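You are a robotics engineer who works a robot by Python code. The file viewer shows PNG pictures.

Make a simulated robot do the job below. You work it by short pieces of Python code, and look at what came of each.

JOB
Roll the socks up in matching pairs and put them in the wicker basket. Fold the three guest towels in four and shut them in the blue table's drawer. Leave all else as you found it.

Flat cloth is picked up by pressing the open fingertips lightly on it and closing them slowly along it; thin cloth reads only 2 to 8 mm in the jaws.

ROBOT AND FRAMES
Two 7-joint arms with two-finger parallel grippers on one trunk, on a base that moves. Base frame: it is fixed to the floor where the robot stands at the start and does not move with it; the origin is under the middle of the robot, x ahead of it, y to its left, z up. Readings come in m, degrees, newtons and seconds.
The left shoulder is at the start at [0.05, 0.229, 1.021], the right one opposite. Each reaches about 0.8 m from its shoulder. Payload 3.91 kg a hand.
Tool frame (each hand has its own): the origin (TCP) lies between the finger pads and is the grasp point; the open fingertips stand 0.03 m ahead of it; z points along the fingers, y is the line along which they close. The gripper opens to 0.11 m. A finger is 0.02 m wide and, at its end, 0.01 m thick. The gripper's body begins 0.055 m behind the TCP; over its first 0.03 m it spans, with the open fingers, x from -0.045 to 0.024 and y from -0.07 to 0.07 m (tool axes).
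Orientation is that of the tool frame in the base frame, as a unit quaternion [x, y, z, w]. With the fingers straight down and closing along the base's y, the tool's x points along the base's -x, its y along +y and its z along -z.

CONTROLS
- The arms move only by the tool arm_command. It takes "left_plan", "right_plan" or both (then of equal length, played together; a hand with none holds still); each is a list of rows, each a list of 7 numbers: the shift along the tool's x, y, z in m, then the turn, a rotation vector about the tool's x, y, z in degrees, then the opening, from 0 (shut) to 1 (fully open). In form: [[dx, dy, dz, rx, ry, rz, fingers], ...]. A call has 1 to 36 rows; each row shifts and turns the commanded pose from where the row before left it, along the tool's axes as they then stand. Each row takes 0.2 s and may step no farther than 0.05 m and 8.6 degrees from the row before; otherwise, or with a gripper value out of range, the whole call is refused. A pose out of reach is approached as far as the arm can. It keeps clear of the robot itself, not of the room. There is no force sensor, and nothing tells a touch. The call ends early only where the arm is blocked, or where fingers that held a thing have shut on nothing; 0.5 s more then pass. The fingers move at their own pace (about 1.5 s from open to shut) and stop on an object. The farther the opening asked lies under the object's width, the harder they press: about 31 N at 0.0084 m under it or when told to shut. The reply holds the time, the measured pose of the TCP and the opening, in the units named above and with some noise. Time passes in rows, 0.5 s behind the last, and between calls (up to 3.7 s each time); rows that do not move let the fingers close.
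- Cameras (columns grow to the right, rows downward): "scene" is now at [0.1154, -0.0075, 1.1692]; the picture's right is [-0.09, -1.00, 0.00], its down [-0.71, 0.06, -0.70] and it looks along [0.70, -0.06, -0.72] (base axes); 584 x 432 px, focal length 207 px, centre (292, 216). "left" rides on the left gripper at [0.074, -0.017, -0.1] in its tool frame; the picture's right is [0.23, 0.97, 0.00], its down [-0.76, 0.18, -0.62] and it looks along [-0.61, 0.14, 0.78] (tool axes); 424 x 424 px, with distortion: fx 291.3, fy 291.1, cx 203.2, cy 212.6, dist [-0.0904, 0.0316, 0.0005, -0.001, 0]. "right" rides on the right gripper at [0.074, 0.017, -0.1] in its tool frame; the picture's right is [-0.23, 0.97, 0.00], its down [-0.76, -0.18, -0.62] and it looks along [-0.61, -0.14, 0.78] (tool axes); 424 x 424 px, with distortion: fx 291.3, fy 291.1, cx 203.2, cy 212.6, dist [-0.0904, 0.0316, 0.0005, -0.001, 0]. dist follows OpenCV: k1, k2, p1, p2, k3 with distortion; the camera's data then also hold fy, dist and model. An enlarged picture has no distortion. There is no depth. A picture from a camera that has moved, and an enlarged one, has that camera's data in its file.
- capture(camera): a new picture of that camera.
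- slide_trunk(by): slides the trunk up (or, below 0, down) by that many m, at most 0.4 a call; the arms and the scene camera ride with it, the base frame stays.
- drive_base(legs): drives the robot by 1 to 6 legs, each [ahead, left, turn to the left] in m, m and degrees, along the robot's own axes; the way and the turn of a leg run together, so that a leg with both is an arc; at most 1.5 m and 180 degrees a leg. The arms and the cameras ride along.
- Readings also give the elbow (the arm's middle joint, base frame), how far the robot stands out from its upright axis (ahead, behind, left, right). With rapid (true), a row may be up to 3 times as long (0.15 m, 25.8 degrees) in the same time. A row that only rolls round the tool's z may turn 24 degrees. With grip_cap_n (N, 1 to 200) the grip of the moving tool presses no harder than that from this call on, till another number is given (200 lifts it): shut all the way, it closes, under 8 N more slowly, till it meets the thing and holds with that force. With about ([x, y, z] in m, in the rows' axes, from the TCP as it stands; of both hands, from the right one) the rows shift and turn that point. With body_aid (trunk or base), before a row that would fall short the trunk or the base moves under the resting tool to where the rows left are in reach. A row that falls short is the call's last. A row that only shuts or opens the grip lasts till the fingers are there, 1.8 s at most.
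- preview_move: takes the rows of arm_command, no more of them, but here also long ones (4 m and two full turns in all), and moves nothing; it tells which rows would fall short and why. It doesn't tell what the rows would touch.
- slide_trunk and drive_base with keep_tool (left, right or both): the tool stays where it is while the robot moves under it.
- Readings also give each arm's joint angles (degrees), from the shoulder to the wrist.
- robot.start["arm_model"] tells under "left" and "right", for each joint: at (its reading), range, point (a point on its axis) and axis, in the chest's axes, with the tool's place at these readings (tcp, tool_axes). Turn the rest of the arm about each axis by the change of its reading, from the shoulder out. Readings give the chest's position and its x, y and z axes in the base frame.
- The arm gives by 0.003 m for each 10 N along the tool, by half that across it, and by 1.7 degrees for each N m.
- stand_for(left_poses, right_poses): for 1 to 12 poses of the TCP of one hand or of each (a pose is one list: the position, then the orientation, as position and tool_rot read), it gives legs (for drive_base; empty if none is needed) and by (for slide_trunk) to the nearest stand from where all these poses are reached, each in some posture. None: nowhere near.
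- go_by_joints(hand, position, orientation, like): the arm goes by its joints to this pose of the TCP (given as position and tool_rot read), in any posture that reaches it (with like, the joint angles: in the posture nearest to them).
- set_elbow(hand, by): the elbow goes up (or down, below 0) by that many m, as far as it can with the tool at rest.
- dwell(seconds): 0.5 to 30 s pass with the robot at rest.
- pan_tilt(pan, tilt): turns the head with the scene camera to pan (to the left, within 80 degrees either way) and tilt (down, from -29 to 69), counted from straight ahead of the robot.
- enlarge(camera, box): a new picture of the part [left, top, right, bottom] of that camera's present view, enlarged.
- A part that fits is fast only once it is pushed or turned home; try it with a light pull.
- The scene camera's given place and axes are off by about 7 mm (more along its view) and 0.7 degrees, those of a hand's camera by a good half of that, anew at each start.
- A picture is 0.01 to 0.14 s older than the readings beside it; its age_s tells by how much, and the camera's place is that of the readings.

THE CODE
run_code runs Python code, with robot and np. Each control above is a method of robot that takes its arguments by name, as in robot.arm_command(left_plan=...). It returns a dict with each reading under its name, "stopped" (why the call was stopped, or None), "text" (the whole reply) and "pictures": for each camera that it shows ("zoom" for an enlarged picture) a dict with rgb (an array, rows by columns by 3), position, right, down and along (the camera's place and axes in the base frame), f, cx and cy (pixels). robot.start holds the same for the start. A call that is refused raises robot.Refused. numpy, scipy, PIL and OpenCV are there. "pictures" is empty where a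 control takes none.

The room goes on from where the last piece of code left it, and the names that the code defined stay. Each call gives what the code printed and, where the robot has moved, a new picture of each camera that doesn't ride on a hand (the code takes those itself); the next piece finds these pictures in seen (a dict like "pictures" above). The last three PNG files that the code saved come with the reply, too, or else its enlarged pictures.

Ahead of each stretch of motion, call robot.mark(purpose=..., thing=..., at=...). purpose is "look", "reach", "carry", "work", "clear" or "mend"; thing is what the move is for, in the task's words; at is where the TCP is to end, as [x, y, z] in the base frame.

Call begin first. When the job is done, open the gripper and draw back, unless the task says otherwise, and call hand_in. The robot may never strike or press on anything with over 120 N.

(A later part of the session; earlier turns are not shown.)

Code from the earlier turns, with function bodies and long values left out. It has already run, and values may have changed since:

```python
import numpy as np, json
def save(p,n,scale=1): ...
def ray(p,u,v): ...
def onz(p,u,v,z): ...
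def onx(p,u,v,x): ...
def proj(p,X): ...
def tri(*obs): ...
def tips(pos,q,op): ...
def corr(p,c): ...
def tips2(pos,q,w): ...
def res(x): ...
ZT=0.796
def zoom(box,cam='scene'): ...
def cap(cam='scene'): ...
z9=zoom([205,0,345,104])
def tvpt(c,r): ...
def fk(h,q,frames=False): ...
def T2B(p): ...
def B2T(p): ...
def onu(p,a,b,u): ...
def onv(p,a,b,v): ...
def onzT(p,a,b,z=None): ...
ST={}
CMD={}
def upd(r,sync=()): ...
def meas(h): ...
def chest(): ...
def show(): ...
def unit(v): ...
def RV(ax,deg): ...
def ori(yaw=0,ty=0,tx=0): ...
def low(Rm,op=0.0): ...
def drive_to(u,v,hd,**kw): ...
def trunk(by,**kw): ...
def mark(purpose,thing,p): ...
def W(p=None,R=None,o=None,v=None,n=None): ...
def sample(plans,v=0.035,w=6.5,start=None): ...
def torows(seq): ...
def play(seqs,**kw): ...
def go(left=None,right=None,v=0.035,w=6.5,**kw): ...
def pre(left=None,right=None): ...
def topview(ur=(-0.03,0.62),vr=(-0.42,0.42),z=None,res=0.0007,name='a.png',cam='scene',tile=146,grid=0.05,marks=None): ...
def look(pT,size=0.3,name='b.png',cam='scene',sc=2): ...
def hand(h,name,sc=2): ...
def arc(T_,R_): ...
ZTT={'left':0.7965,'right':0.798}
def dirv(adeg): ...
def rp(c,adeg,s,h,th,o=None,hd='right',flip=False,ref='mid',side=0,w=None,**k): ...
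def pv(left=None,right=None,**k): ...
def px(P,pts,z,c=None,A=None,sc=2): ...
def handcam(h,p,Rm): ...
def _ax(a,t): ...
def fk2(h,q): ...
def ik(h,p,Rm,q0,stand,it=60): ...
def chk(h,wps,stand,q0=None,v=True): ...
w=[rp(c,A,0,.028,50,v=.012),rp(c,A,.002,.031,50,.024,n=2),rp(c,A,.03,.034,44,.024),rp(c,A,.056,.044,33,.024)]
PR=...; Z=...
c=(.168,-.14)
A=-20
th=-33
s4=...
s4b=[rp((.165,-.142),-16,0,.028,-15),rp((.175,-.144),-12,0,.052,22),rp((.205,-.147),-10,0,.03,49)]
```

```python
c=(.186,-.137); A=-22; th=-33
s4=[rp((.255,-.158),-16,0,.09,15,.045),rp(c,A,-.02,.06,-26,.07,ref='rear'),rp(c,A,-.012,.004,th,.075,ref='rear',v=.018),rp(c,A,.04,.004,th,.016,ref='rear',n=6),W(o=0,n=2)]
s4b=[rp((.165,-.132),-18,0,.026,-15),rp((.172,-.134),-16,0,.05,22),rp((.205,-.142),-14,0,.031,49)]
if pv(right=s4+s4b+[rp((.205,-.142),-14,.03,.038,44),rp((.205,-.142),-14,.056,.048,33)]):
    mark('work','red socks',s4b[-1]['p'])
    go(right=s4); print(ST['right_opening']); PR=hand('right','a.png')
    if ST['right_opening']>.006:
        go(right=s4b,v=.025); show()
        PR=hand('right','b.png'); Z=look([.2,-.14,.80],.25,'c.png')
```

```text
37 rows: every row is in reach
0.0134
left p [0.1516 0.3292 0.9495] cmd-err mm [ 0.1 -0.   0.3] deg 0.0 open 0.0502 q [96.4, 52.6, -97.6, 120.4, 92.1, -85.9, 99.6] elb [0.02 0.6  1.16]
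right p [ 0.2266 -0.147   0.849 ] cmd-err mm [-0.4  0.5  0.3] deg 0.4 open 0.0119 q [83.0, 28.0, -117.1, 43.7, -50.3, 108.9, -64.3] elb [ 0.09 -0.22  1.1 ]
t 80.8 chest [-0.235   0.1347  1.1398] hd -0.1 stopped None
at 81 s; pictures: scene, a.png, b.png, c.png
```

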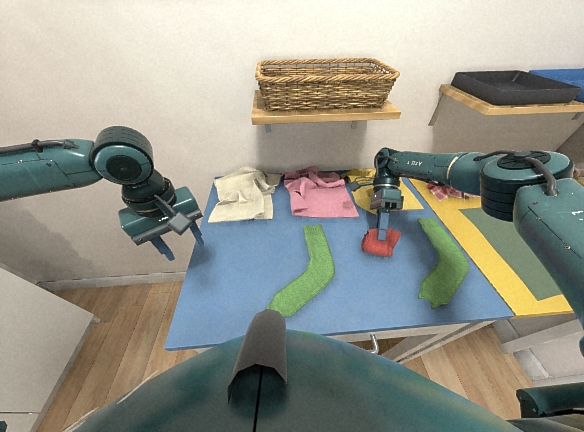

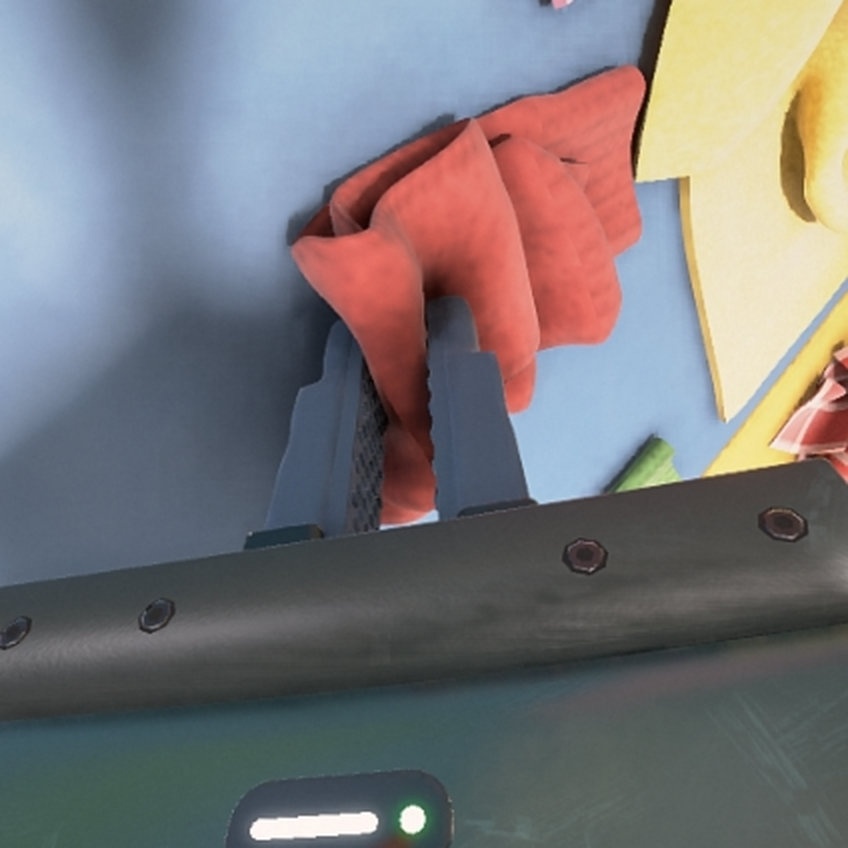

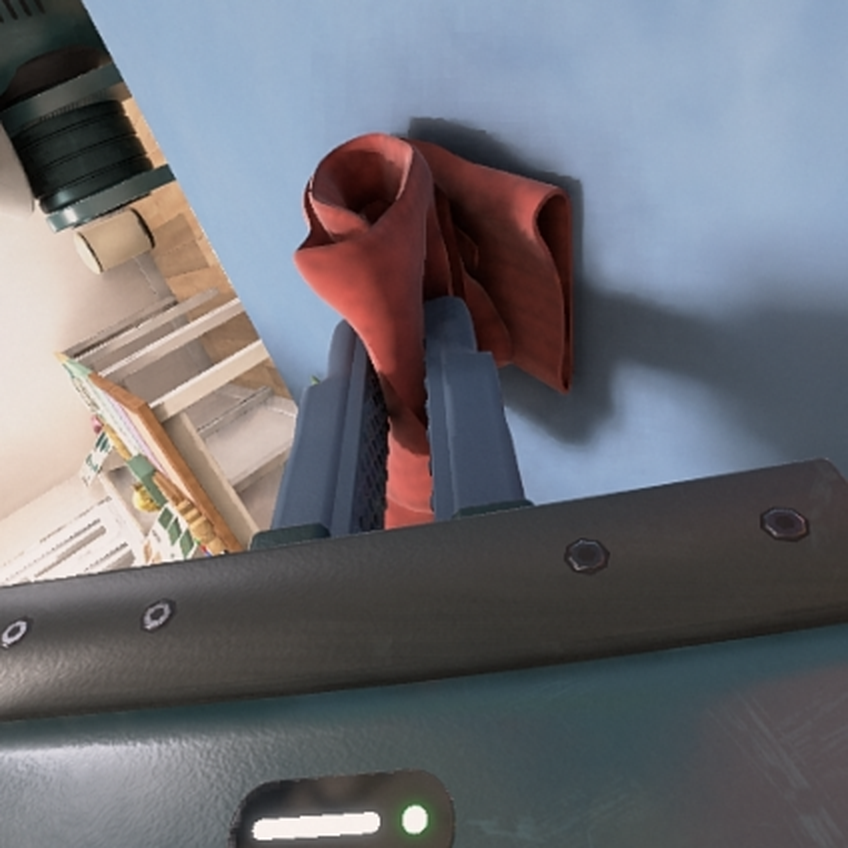

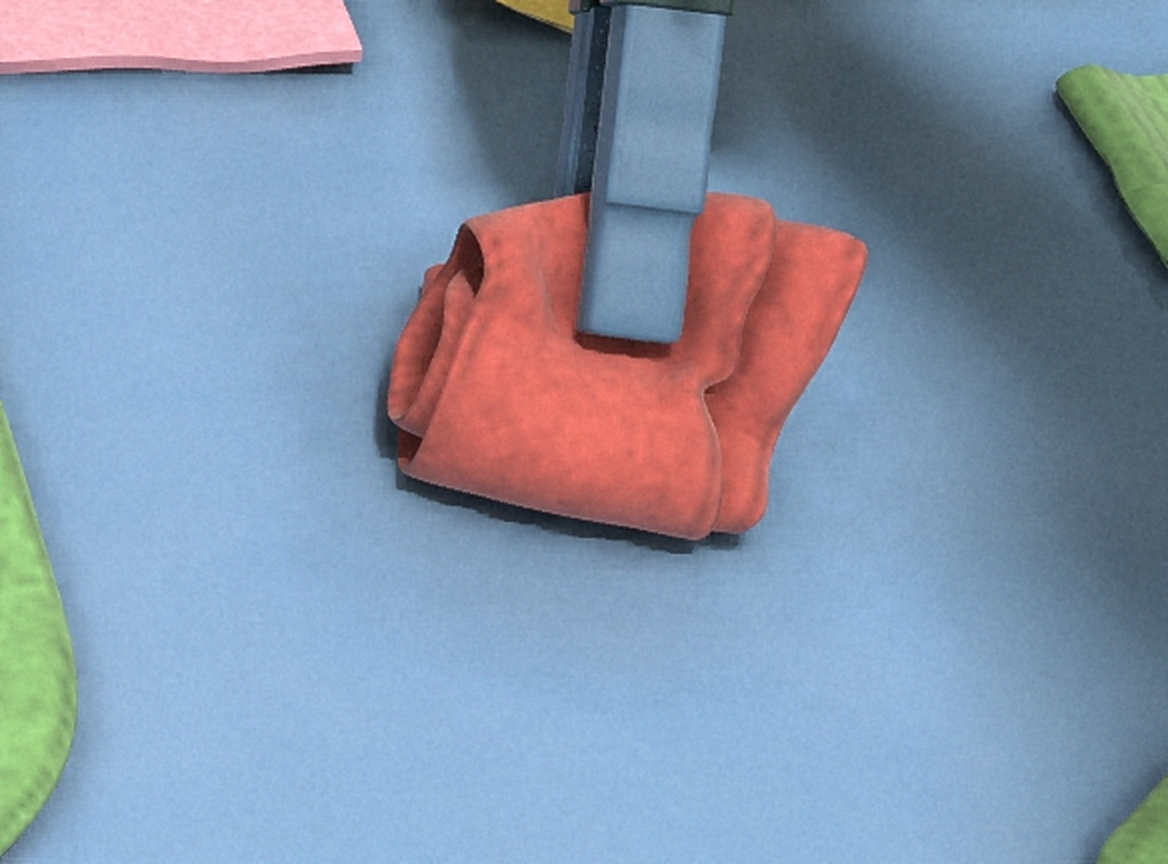

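```python
c=(.208,-.143); A=-14
w=[rp(c,A,0,.027,50,v=.012),rp(c,A,.002,.031,50,.028,n=2),rp(c,A,.034,.033,45,.028),rp(c,A,.066,.044,33,.028)]
if pv(right=w):
    go(right=w,v=.02); show()
    PR=hand('right','b.png'); Z=look([.21,-.14,.80],.25,'c.png')
```

```text
6 rows: every row is in reach
left p [0.1516 0.3292 0.9494] cmd-err mm [ 0.1 -0.   0.2] deg 0.0 open 0.0502 q [96.4, 52.6, -97.6, 120.4, 92.1, -85.9, 99.6] elb [0.02 0.6  1.16]
right p [ 0.2867 -0.1626  0.8674] cmd-err mm [-1.2  0.3  0.2] deg 0.2 open 0.0275 q [87.0, 25.5, -116.8, 37.1, -56.0, 102.0, -68.3] elb [ 0.1  -0.21  1.12]
t 83.3 chest [-0.235   0.1346  1.1398] hd -0.1 stopped None
at 83 s; pictures: scene, b.png, c.png
```

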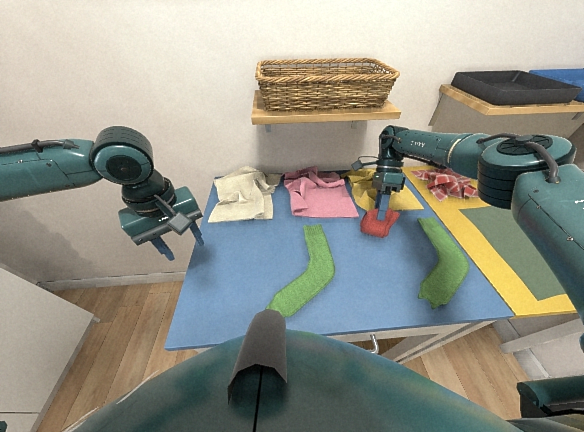

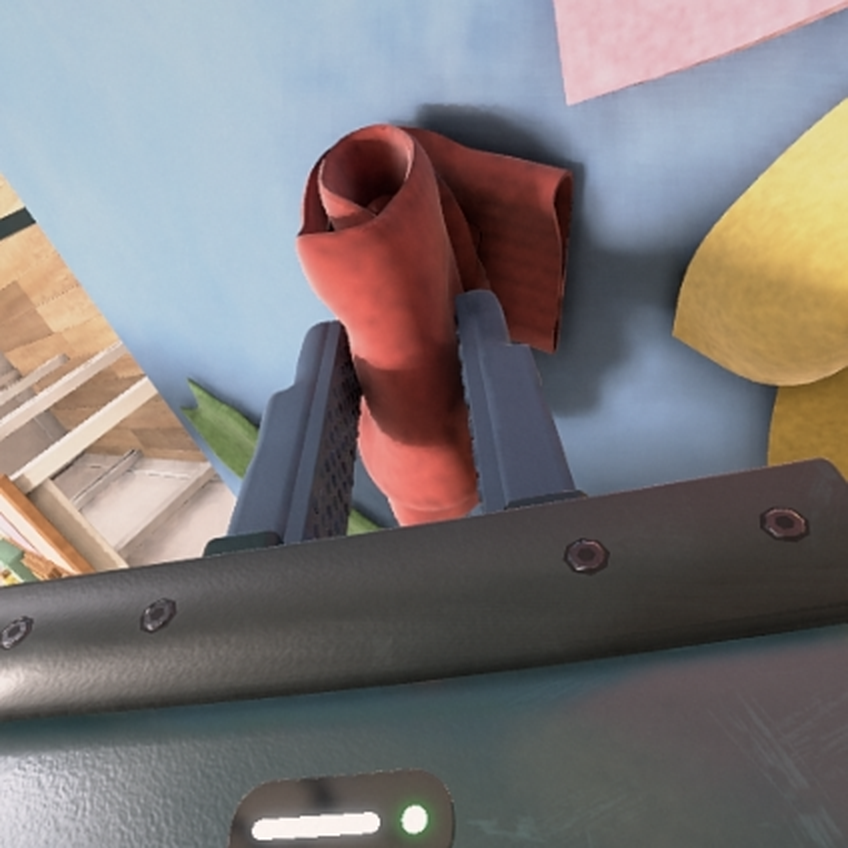

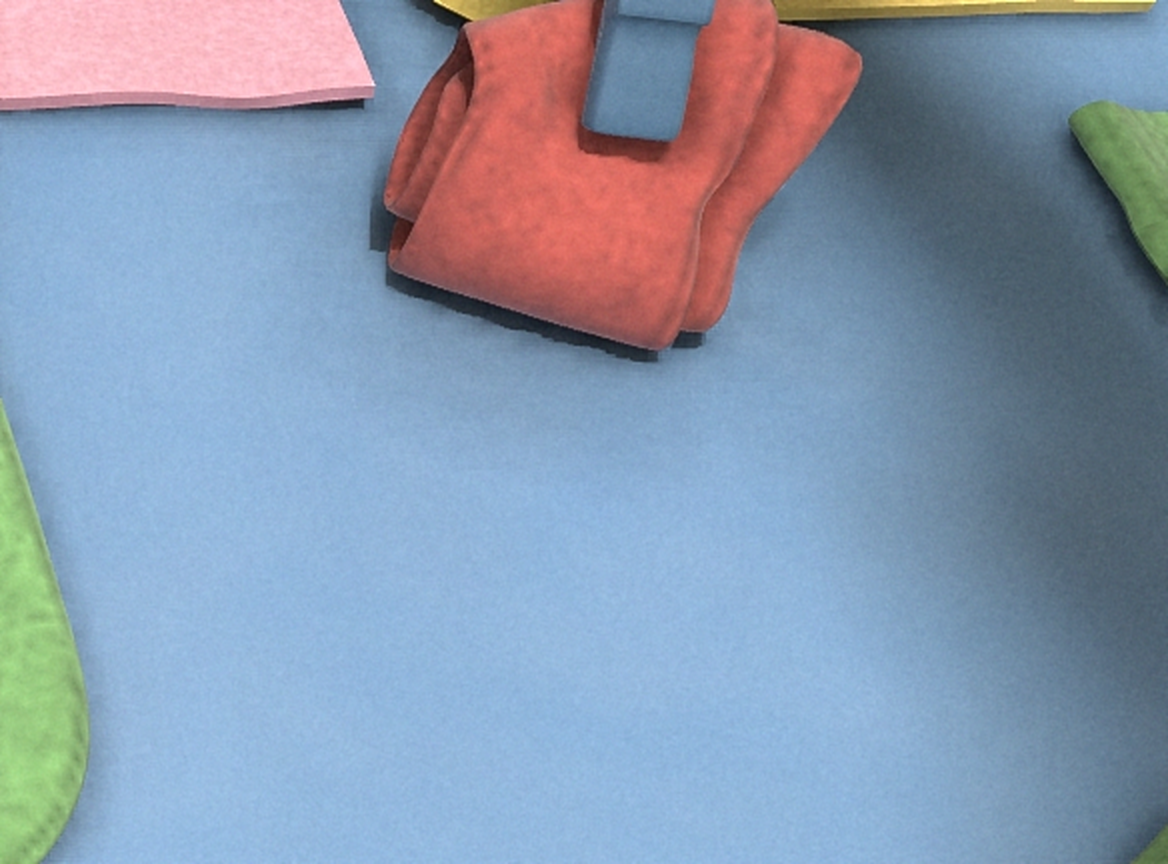

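```python
c=(.175,-.125); A=-14
w=[W(o=.017,n=2),rp(c,A,0,.036,44),rp(c,A,.004,.03,50,v=.012),rp(c,A,.014,.016,46,.06,ref='front',n=4),rp(c,A,.06,.024,30,.085,ref='front',n=3),rp(c,A,.068,.06,5,.095,ref='front')]
if pv(right=w):
    mark('mend','red socks',w[-1]['p'])
    go(right=w,v=.025); show()
    PR=hand('right','b.png'); Z=look([.19,-.13,.80],.25,'c.png')
```

```text
18 rows: every row is in reach
left p [0.1516 0.3293 0.9494] cmd-err mm [0.1 0.1 0.2] deg 0.0 open 0.0502 q [96.3, 52.6, -97.7, 120.4, 92.0, -85.8, 99.6] elb [0.02 0.6  1.16]
right p [ 0.197  -0.1304  0.891 ] cmd-err mm [-0.6  0.3 -1. ] deg 0.2 open 0.0955 q [105.7, 52.9, -121.7, 104.7, -80.8, 71.5, -29.5] elb [ 0.01 -0.33  1.18]
t 88.0 chest [-0.2349  0.1349  1.141 ] hd -0.1 stopped None
at 88 s; pictures: scene, b.png, c.png
```

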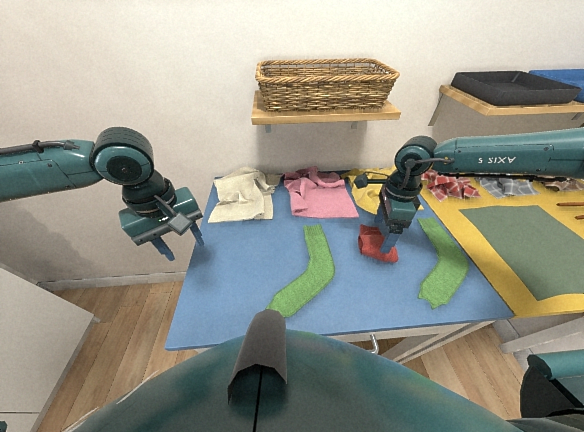

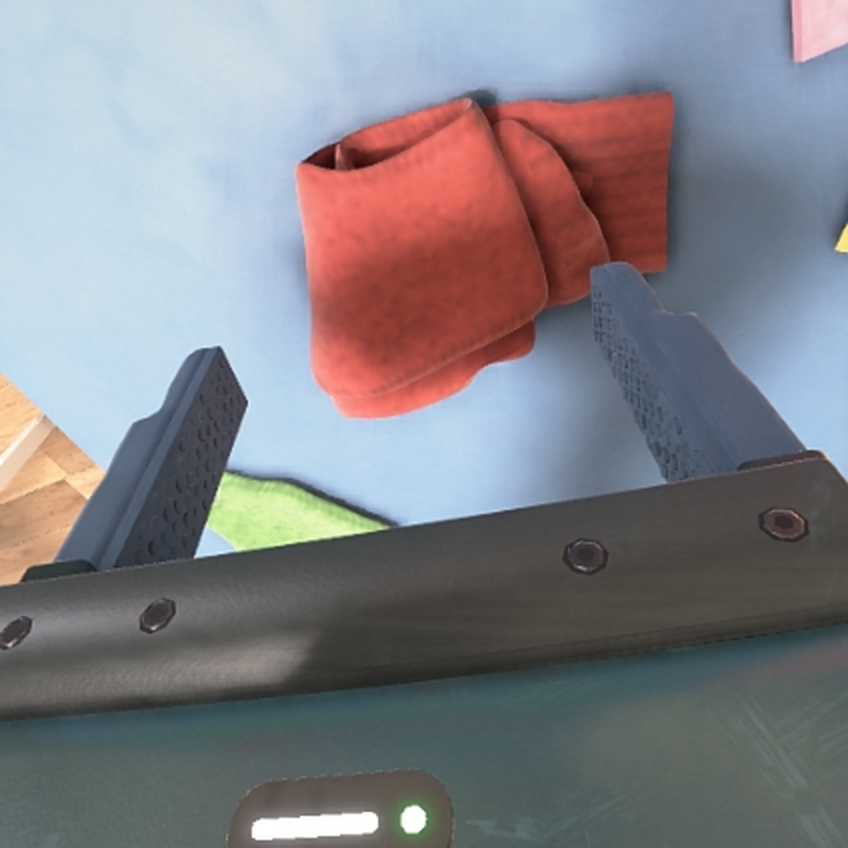

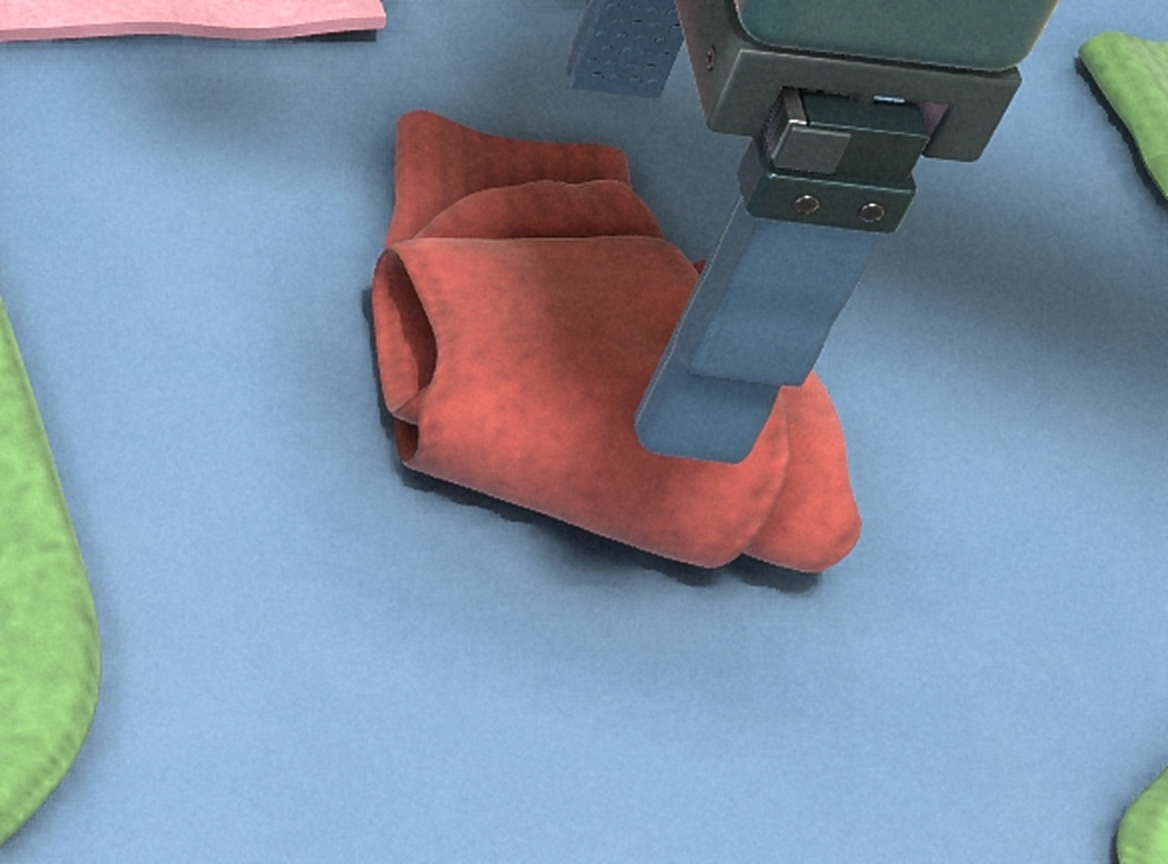

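```python
px(Z,[(405,462),(712,566),(820,570),(395,248),(665,240)],ZT+.022); px(Z,[(410,112),(622,150)],ZT+.006)
a=onzT(Z,405/2,462/2,ZT+.022); b=onzT(Z,770/2,570/2,ZT+.022); c=((a+b)/2)[:2]; A=-20; th=-33; print(c)
s4=[rp(c,A,-.022,.045,-24,.075,ref='rear'),rp(c,A,-.012,.004,th,.075,ref='rear',v=.018),rp(c,A,.034,.004,th,.016,ref='rear',n=6),W(o=0,n=2)]
c2=c+dirv(A)[:2]*.06; A2=-16
s4b=[rp(c2,A,-.038,.034,-12),rp(c2,A2,-.028,.055,22),rp(c2,A2,0,.026,50)]
rel=[rp(c2,A2,-.002,.029,36,.026,ref='rear',n=2),rp(c2,A2,0,.028,18,.05,ref='rear',n=2),rp(c2,A2,0,.028,9,.08,ref='rear',n=3)]
if pv(right=s4+s4b+rel):
    mark('mend','red socks',s4b[-1]['p'])
    go(right=s4); print(ST['right_opening'])
    if ST['right_opening']>.006:
        go(right=s4b,v=.025); show()
        PR=hand('right','b.png'); Z=look([.2,-.14,.80],.25,'c.png')
```

```text
(405, 462) [ 0.175 -0.079  0.818] 
(712, 566) [ 0.144 -0.136  0.818] 
(820, 570) [ 0.141 -0.158  0.818] 
(395, 248) [ 0.234 -0.095  0.818] 
(665, 240) [ 0.231 -0.16   0.818] 
(410, 112) [ 0.289 -0.12   0.802] 
(622, 150) [ 0.272 -0.17   0.802] 
[ 0.1588 -0.1133]
37 rows: every row is in reach
0.0132
left p [0.1516 0.3294 0.9494] cmd-err mm [0.1 0.2 0.2] deg 0.1 open 0.0502 q [96.1, 52.6, -97.9, 120.4, 91.6, -85.6, 99.7] elb [0.02 0.6  1.16]
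right p [ 0.2371 -0.1393  0.8432] cmd-err mm [-0.2  0.8 -0.1] deg 0.1 open 0.0119 q [79.1, 23.3, -114.1, 33.3, -51.1, 112.4, -66.1] elb [ 0.1  -0.2   1.08]
t 97.3 chest [-0.2348  0.1348  1.1436] hd -0.1 stopped None
at 98 s; pictures: scene, b.png, c.png
```

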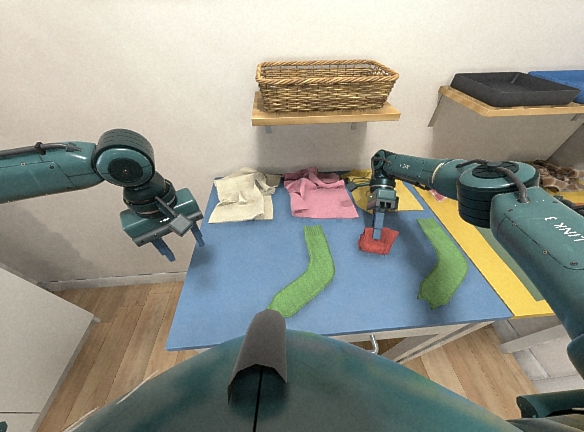

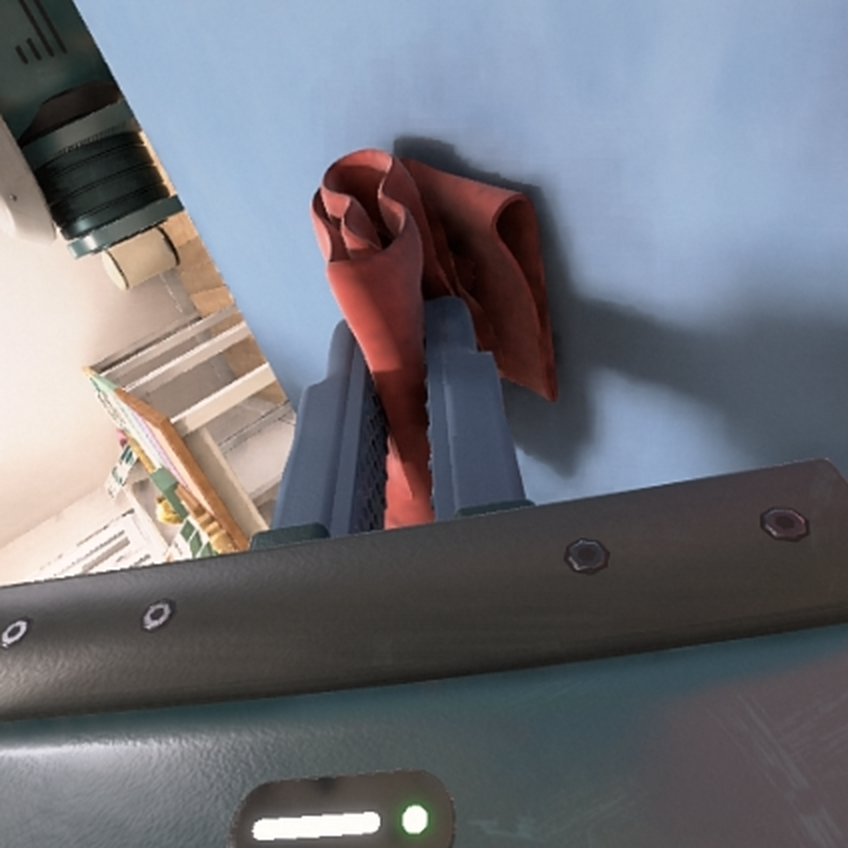

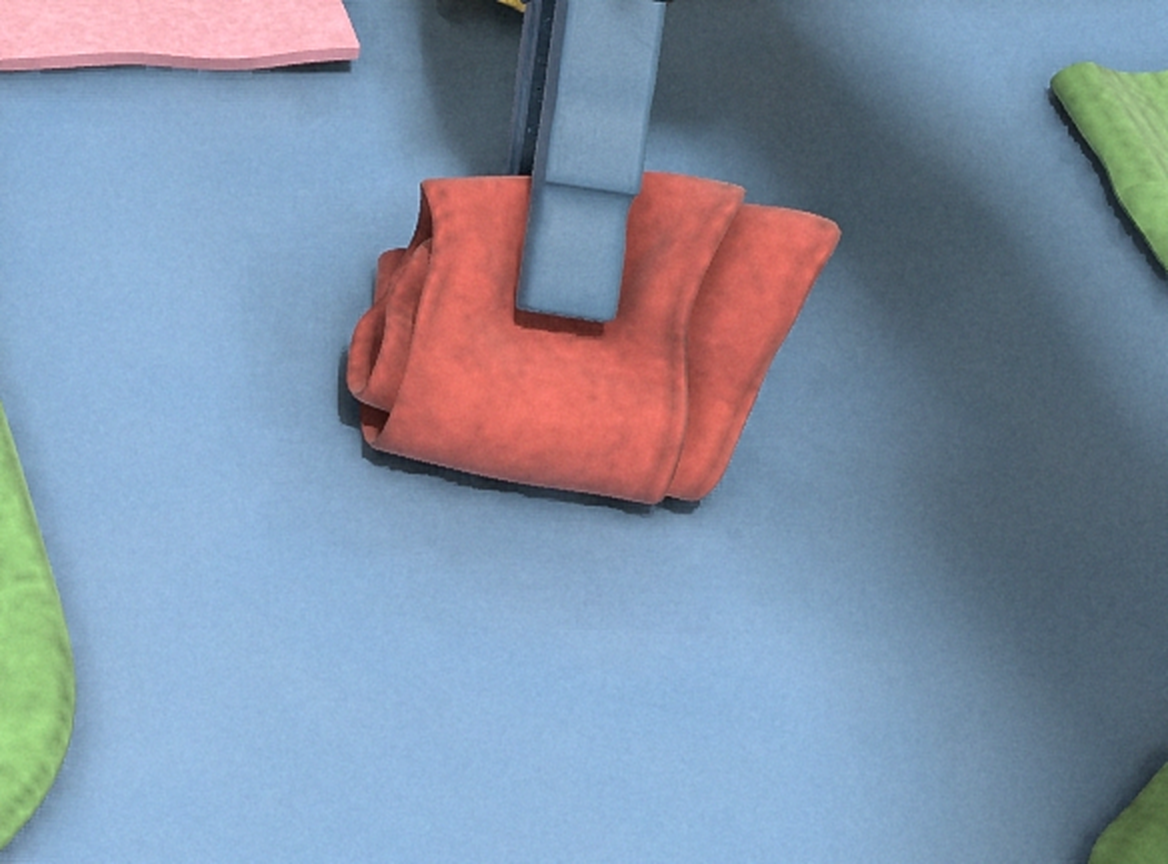

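```python
rel=[rp(c2,A2,-.002,.031,38,.026,ref='rear',n=2),rp(c2,A2,0,.029,19,.05,ref='rear',n=2),rp(c2,A2,.001,.026,9,.08,ref='rear',n=3)]
go(right=rel); show()
PR=hand('right','b.png'); Z=look([.21,-.14,.80],.25,'c.png')
```

```text
left p [0.1516 0.3293 0.9494] cmd-err mm [0.1 0.1 0.2] deg 0.1 open 0.0502 q [96.2, 52.6, -97.8, 120.4, 91.8, -85.7, 99.6] elb [0.02 0.6  1.16]
right p [ 0.2584 -0.1461  0.8475] cmd-err mm [-0.3  0.1  0.1] deg 0.2 open 0.0805 q [95.9, 43.5, -119.5, 81.6, -74.0, 71.5, -41.8] elb [ 0.05 -0.3   1.16]
t 103.5 chest [-0.2348  0.1349  1.1422] hd -0.1 stopped None
at 104 s; pictures: scene, b.png, c.png
```

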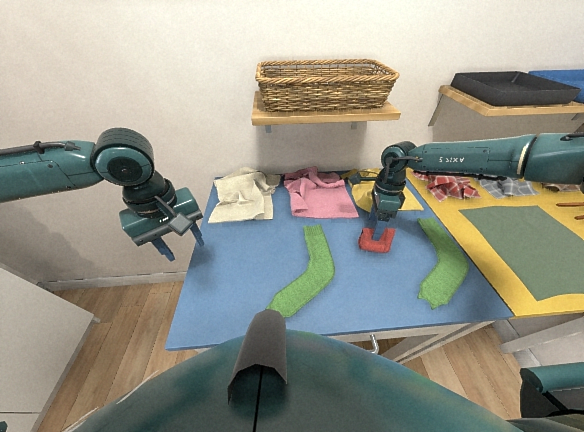

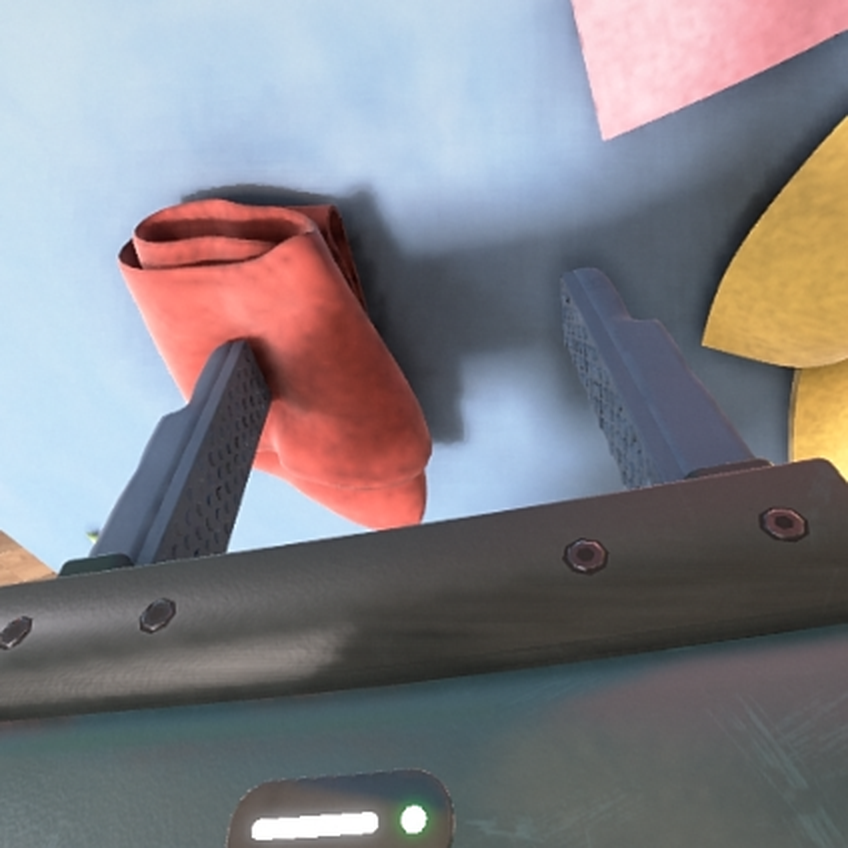

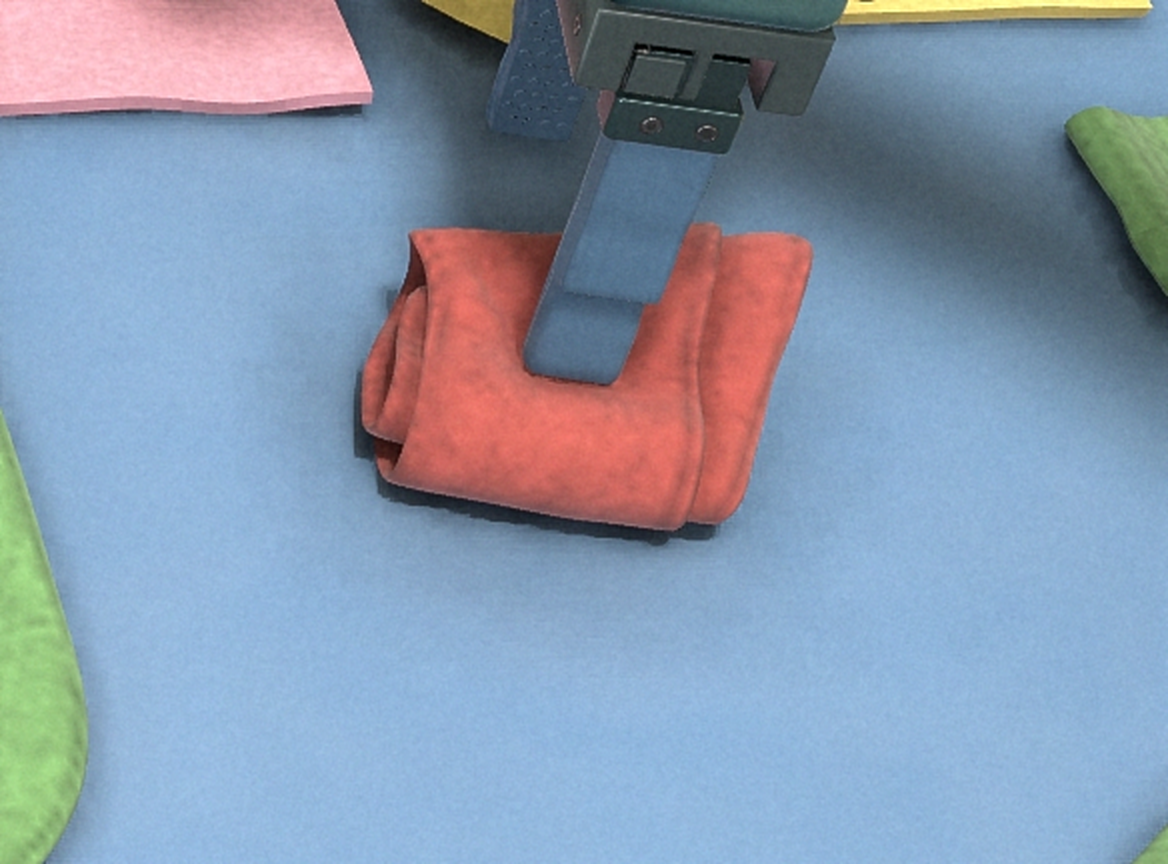

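```python
G=np.array([.218,-.144]); RG=ori(-100,ty=28)
mark('reach','red sock roll',[*G,.833])
go(right=[W(CMD['right'][0]+[0,0,.03],o=.09),W([G[0],G[1]-.018,.885],RG,.098)]); show()
PR=hand('right','b.png'); Z=look([.21,-.14,.80],.25,'c.png'); zb2=look([.48,0,1.14],.45,'a.png')
```

```text
left p [0.1516 0.3294 0.9493] cmd-err mm [0.1 0.2 0.1] deg 0.0 open 0.0502 q [96.2, 52.6, -97.8, 120.4, 91.8, -85.7, 99.6] elb [0.02 0.6  1.16]
right p [ 0.2175 -0.1619  0.8847] cmd-err mm [-0.5  0.1 -0.3] deg 0.3 open 0.0966 q [93.6, 68.9, -110.9, 99.1, -65.9, 56.1, -61.3] elb [-0.06 -0.38  1.14]
t 105.8 chest [-0.2347  0.135   1.1422] hd -0.1 stopped None
at 106 s; pictures: scene, b.png, c.png, a.png
```

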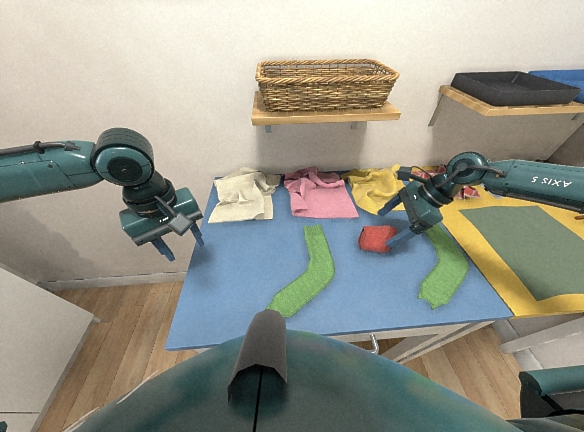

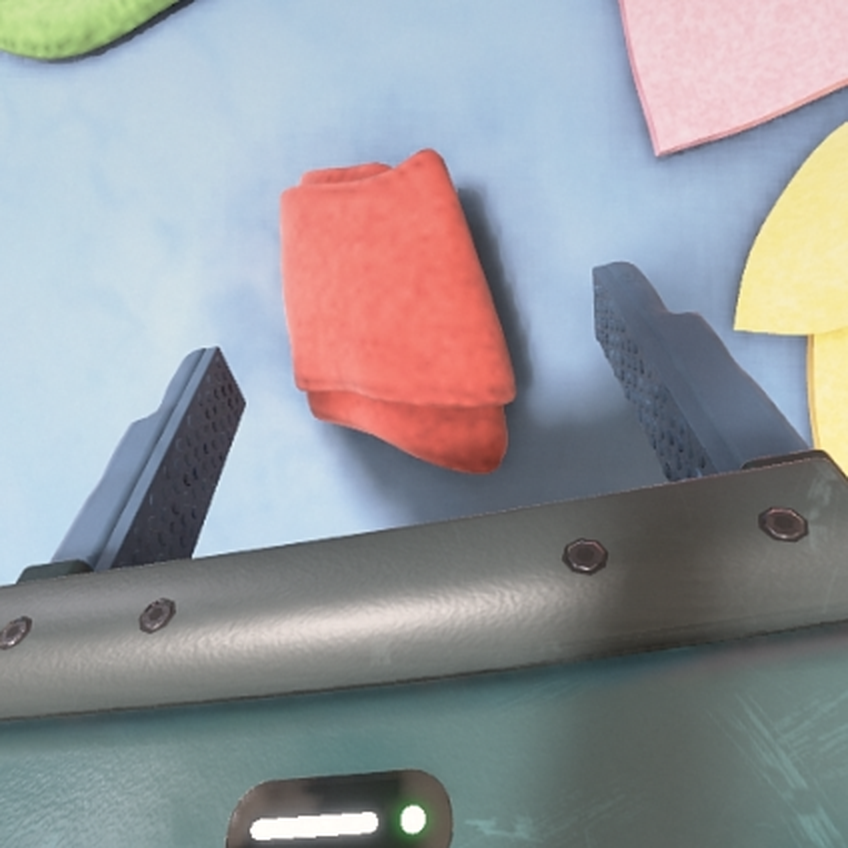

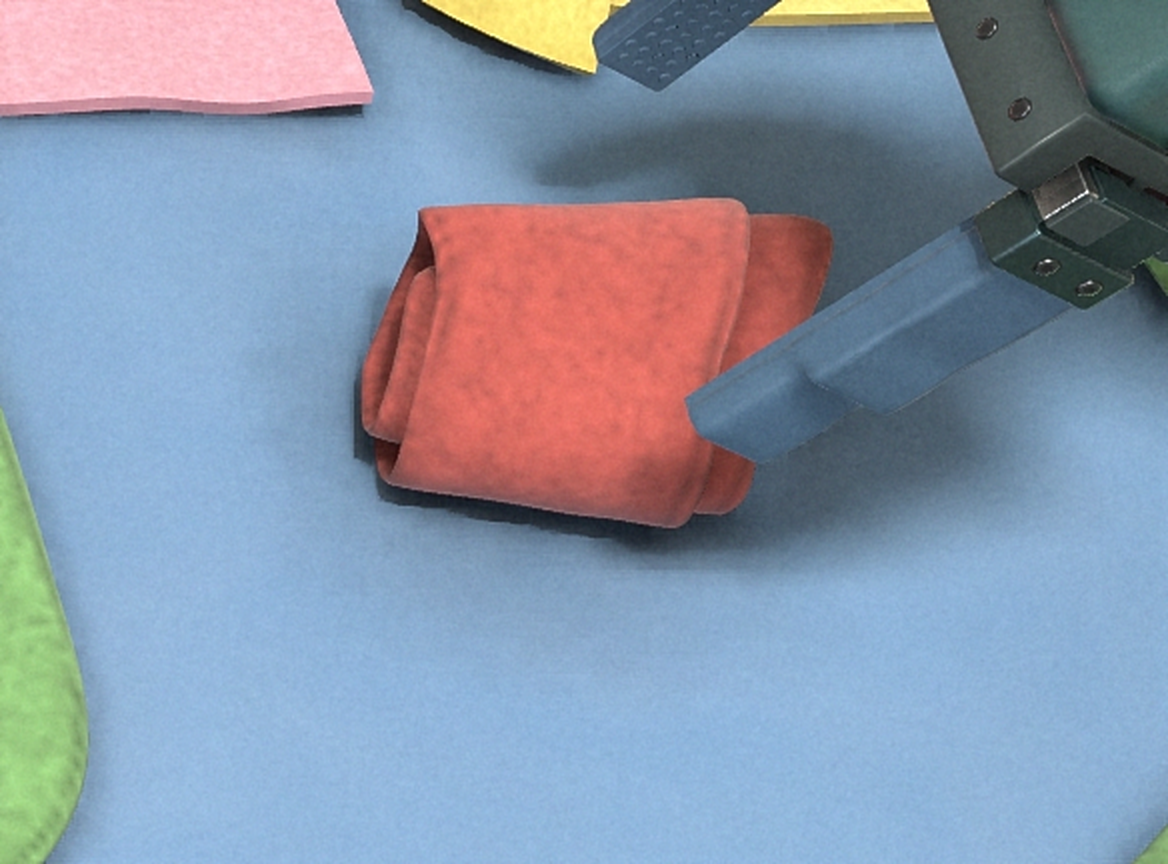

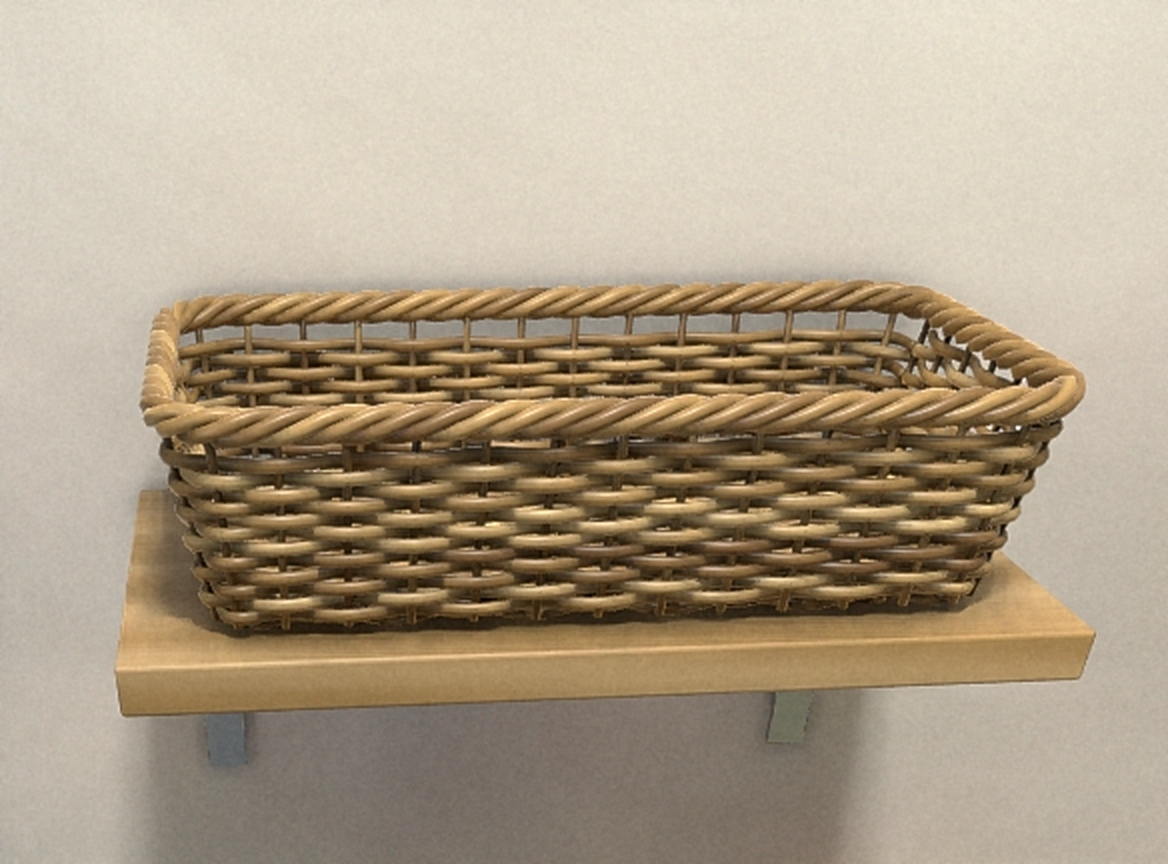

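```python
print('shelf',B2T(tri((z9,100/2,292/2),(zb2,117/2,671/2))[0]),B2T(tri((z9,1093/2,261/2),(zb2,1094/2,632/2))[0]),B2T(tri((z9,128/2,233/2),(zb2,140/2,491/2))[0]))
for z in(1.16,1.165,1.17): print(z,onzT(zb2,620/2,417/2,z),onzT(zb2,560/2,303/2,z),onzT(zb2,158/2,360/2,z),onzT(zb2,1000/2,345/2,z))
print('foot',onzT(zb2,600/2,618/2,1.094),onzT(zb2,215/2,622/2,1.094),onzT(zb2,975/2,600/2,1.094))
for a,b in[((420,210),(428,150)),((740,200),(513,400)),((395,482),(283,193)),((685,525),(297,388)),((828,228),(495,470))]:
    print(B2T(tri((Z,a[0]/2,a[1]/2),(PR,b[0]/2,b[1]/2))[0]))
```

```text
shelf [0.3899 0.18   1.0919] [ 0.3895 -0.1794  1.0938] [0.5984 0.1803 1.0923]
1.16 [0.4155 0.0014 1.16  ] [ 0.5989 -0.0099  1.16  ] [0.5115 0.1611 1.16  ] [ 0.5054 -0.1686  1.16  ]
1.165 [0.3943 0.0064 1.165 ] [ 0.5703 -0.0044  1.165 ] [0.4864 0.1597 1.165 ] [ 0.4805 -0.1568  1.165 ]
1.17 [0.3731 0.0114 1.17  ] [0.5417 0.001  1.17  ] [0.4613 0.1583 1.17  ] [ 0.4557 -0.145   1.17  ]
foot [ 0.419  -0.0001  1.094 ] [0.4278 0.1451 1.094 ] [ 0.4248 -0.1481  1.094 ]
[ 0.2427 -0.101   0.8468]
[ 0.2391 -0.1731  0.8493]
[ 0.1934 -0.0865  0.812 ]
[ 0.1739 -0.1473  0.8155]
[ 0.228  -0.1893  0.8505]
at 106 s; pictures: none, as the robot has not moved
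```

```python
def hull(h,op):
    P=[]
    def box(x0,x1,y0,y1,z0,z1,n=.012):
        g=[np.linspace(a,b,max(2,int(np.ceil(abs(b-a)/n))+1)) for a,b in((x0,x1),(y0,y1),(z0,z1))]
        P.append(np.stack(np.meshgrid(*g),-1).reshape(-1,3))
    for sy in(1,-1): box(-.01,.01,sy*op/2,sy*(op/2+.01),.03,.005); box(-.011,.011,sy*op/2,sy*(op/2+.018),.005,-.055)
    box(-.024,.024,-.072,.072,-.055,-.075); box(-.03,.03,-.076,.076,-.075,-.12); box(-.052,-.02,-.03,.03,-.06,-.11)
    sy=1 if h=='right' else -1; box(.062,.104,sy*.018-.021,sy*.018+.021,-.09,-.133)
    t=np.linspace(0,2*np.pi,20)
    for z in np.linspace(-.12,-.235,10): P.append(np.c_[.046*np.cos(t),.046*np.sin(t),np.full(20,z)])
    return np.concatenate(P)
def boxd(X,lo,hi):
    d=np.maximum(np.array(lo)-X,X-np.array(hi)); return np.linalg.norm(np.maximum(d,0),axis=1)+np.minimum(d.max(1),0)
OBS={'shelf':([.389,-.181,1.074],[.6,.181,1.10]),'bfront':([.388,-.167,1.10],[.410,.167,1.173]),'bback':([.558,-.167,1.10],[.58,.167,1.173]),
'bleft':([.388,.148,1.10],[.58,.168,1.173]),'bright':([.388,-.168,1.10],[.58,-.148,1.173]),'wall':([.595,-2,0],[1,2,2]),
'brkL':([.42,.14,1.04],[.6,.16,1.076]),'brkR':([.42,-.16,1.04],[.6,-.14,1.076])}
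def clear(h,seq,obs=None,table=True):
    obs=dict(OBS if obs is None else obs); out={}
    for p,Rm,o in seq:
        H=hull(h,o*.11); X=H@Rm.T+p
        for k,(lo,hi) in obs.items(): out[k]=min(out.get(k,9),boxd(X,lo,hi).min())
        if table: out['table(body)']=min(out.get('table(body)',9),boxd(X[H[:,2]<-.05],[0,-1.2,.77],[.6,.378,ZT]).min())
    print(h,{k:round(float(v),3) for k,v in out.items() if v<.05})
G=np.array([.212,-.136])
mark('reach','red sock roll',[*G,.831])
go(right=[W([*G,ZTT['right']+low(RG)+.0015],RG,.098,v=.025),W(o=.02,n=6),W(o=0,n=2)],grip_cap_n=9); show()
PR=hand('right','b.png'); Z=look([.21,-.14,.82],.25,'c.png')
```

```text
left p [0.1515 0.3293 0.9494] cmd-err mm [0.  0.1 0.2] deg 0.1 open 0.0502 q [96.2, 52.6, -97.8, 120.4, 91.8, -85.7, 99.6] elb [0.02 0.6  1.16]
right p [ 0.2109 -0.1356  0.8302] cmd-err mm [-1.1  0.4 -0.5] deg 0.4 open 0.0185 q [88.7, 64.2, -115.1, 98.9, -68.0, 46.3, -60.1] elb [-0.03 -0.37  1.13]
t 113.4 chest [-0.2349  0.1349  1.1422] hd -0.1 stopped None
at 114 s; pictures: scene, b.png, c.png
```

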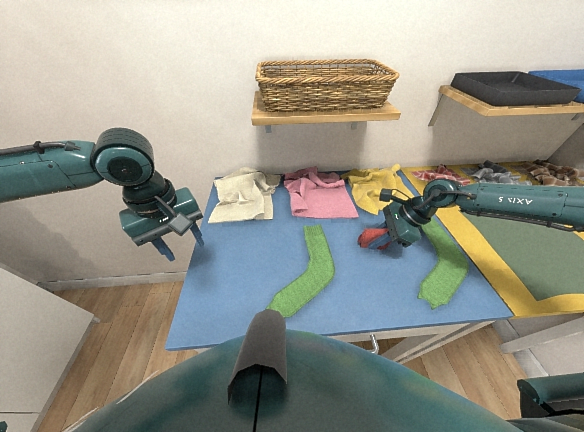

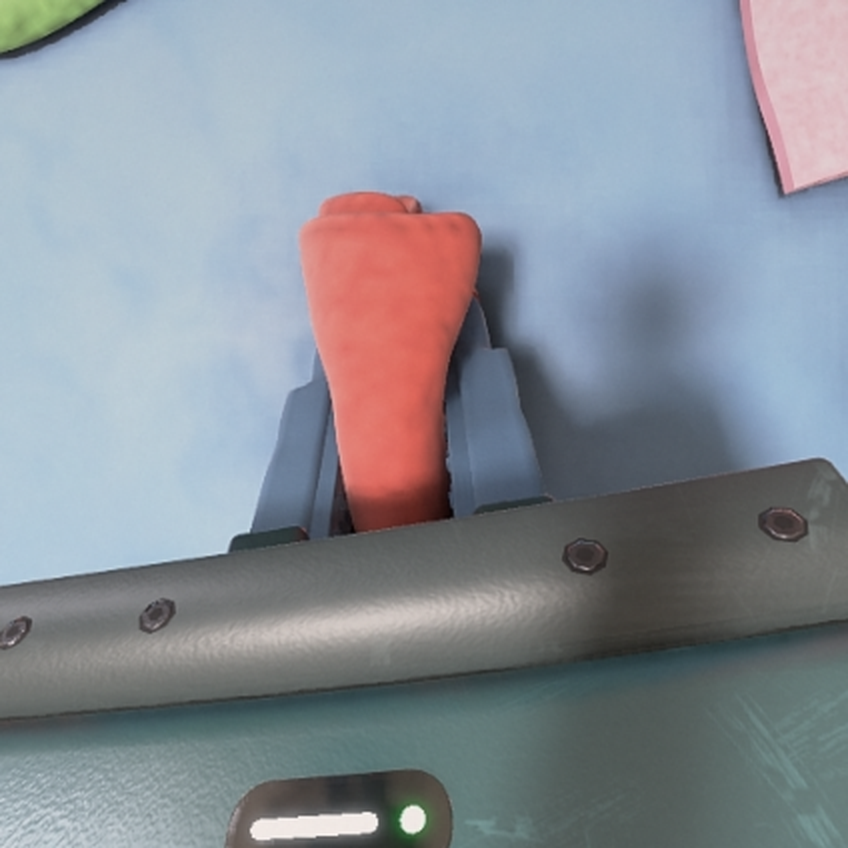

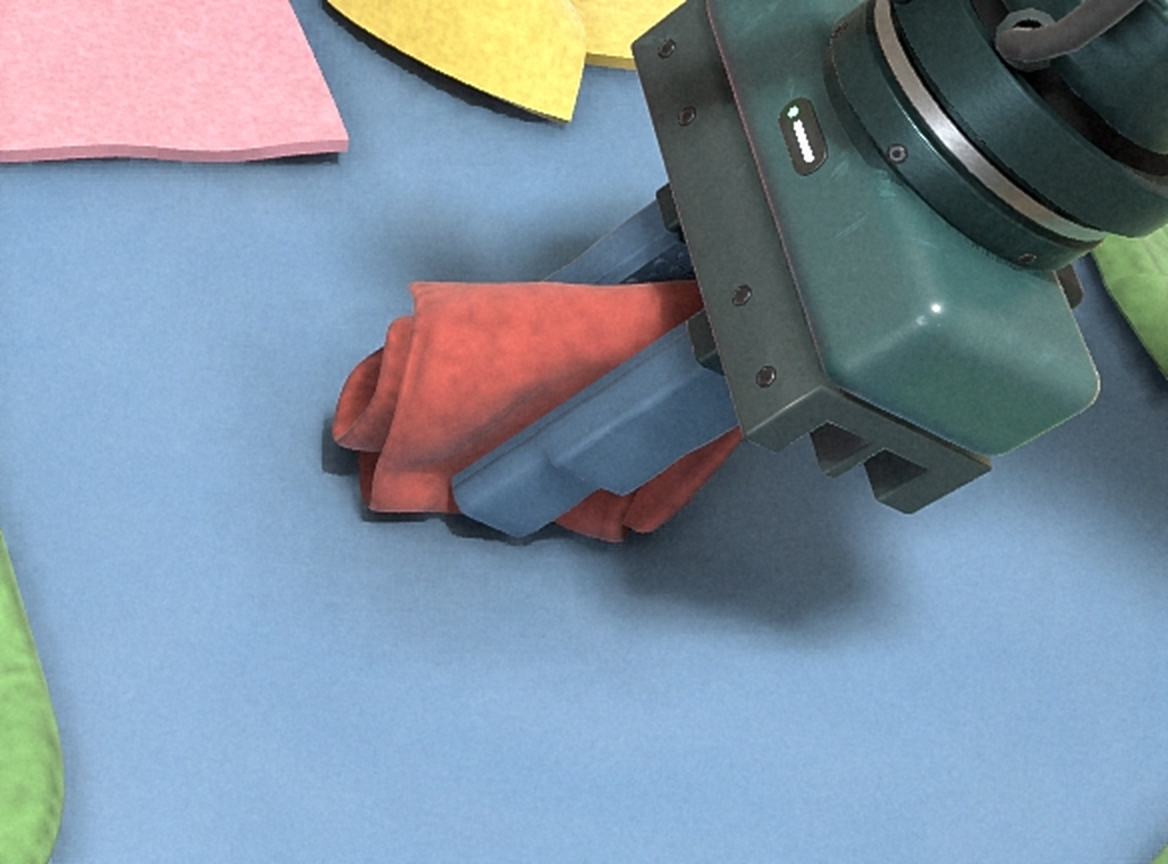

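```python
RB=RV([1,0,0],22)@ori(-180,ty=28); PB=np.array([.495,.098,1.14])
st=(-.235,.135,1.25,15)
chk('right',[W([.3,-.05,1.22],ori(-175,ty=28)),W([.47,.09,1.235],RB),W(PB,RB)],st)
clear('right',[(PB,RB,.18),(PB+[0,0,.03],RB,.18)])
up=[W([.205,-.14,.90]),W([.25,-.17,1.11],ori(-185,ty=28))]
if pv(right=up):
    mark('carry','red sock roll',PB)
    go(right=up,v=.04); trunk(.11); drive_to(-.235,.135,15); show()
    PR=hand('right','b.png'); zb3=look([.48,0,1.14],.5,'a.png')
```

```text
[ 0.3  -0.05  1.22] [ 126.   66. -106.  114.  -93.   84.   56.] err 0.000 0.0 margin 30 j4 elb [ 0.06 -0.31  1.33]
[0.47  0.09  1.235] [ 111.   35. -101.   65.  -81.   64.   51.] err 0.000 0.0 margin 46 j3 elb [ 0.16 -0.17  1.34]
[0.495 0.098 1.14 ] [ 101.   33. -103.   61.  -83.   54.   49.] err 0.000 0.0 margin 44 j3 elb [ 0.17 -0.15  1.3 ]
right {'shelf': 0.004, 'bfront': 0.002, 'bback': 0.04, 'bleft': 0.02, 'brkL': 0.044}
17 rows: every row is in reach
left p [0.0866 0.4212 1.0604] cmd-err mm [0. 0. 0.] deg 0.0 open 0.0502 q [96.9, 52.6, -98.1, 120.4, 92.3, -85.7, 99.6] elb [-0.11  0.65  1.27]
right p [ 0.3086 -0.0353  1.2204] cmd-err mm [0. 0. 0.] deg 0.0 open 0.0161 q [126.7, 63.5, -108.2, 111.5, -92.0, 80.7, 52.1] elb [ 0.06 -0.3   1.34]
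t 123.7 chest [-0.2371  0.1337  1.2501] hd 14.9 stopped None
at 124 s; pictures: scene, b.png, a.png
```

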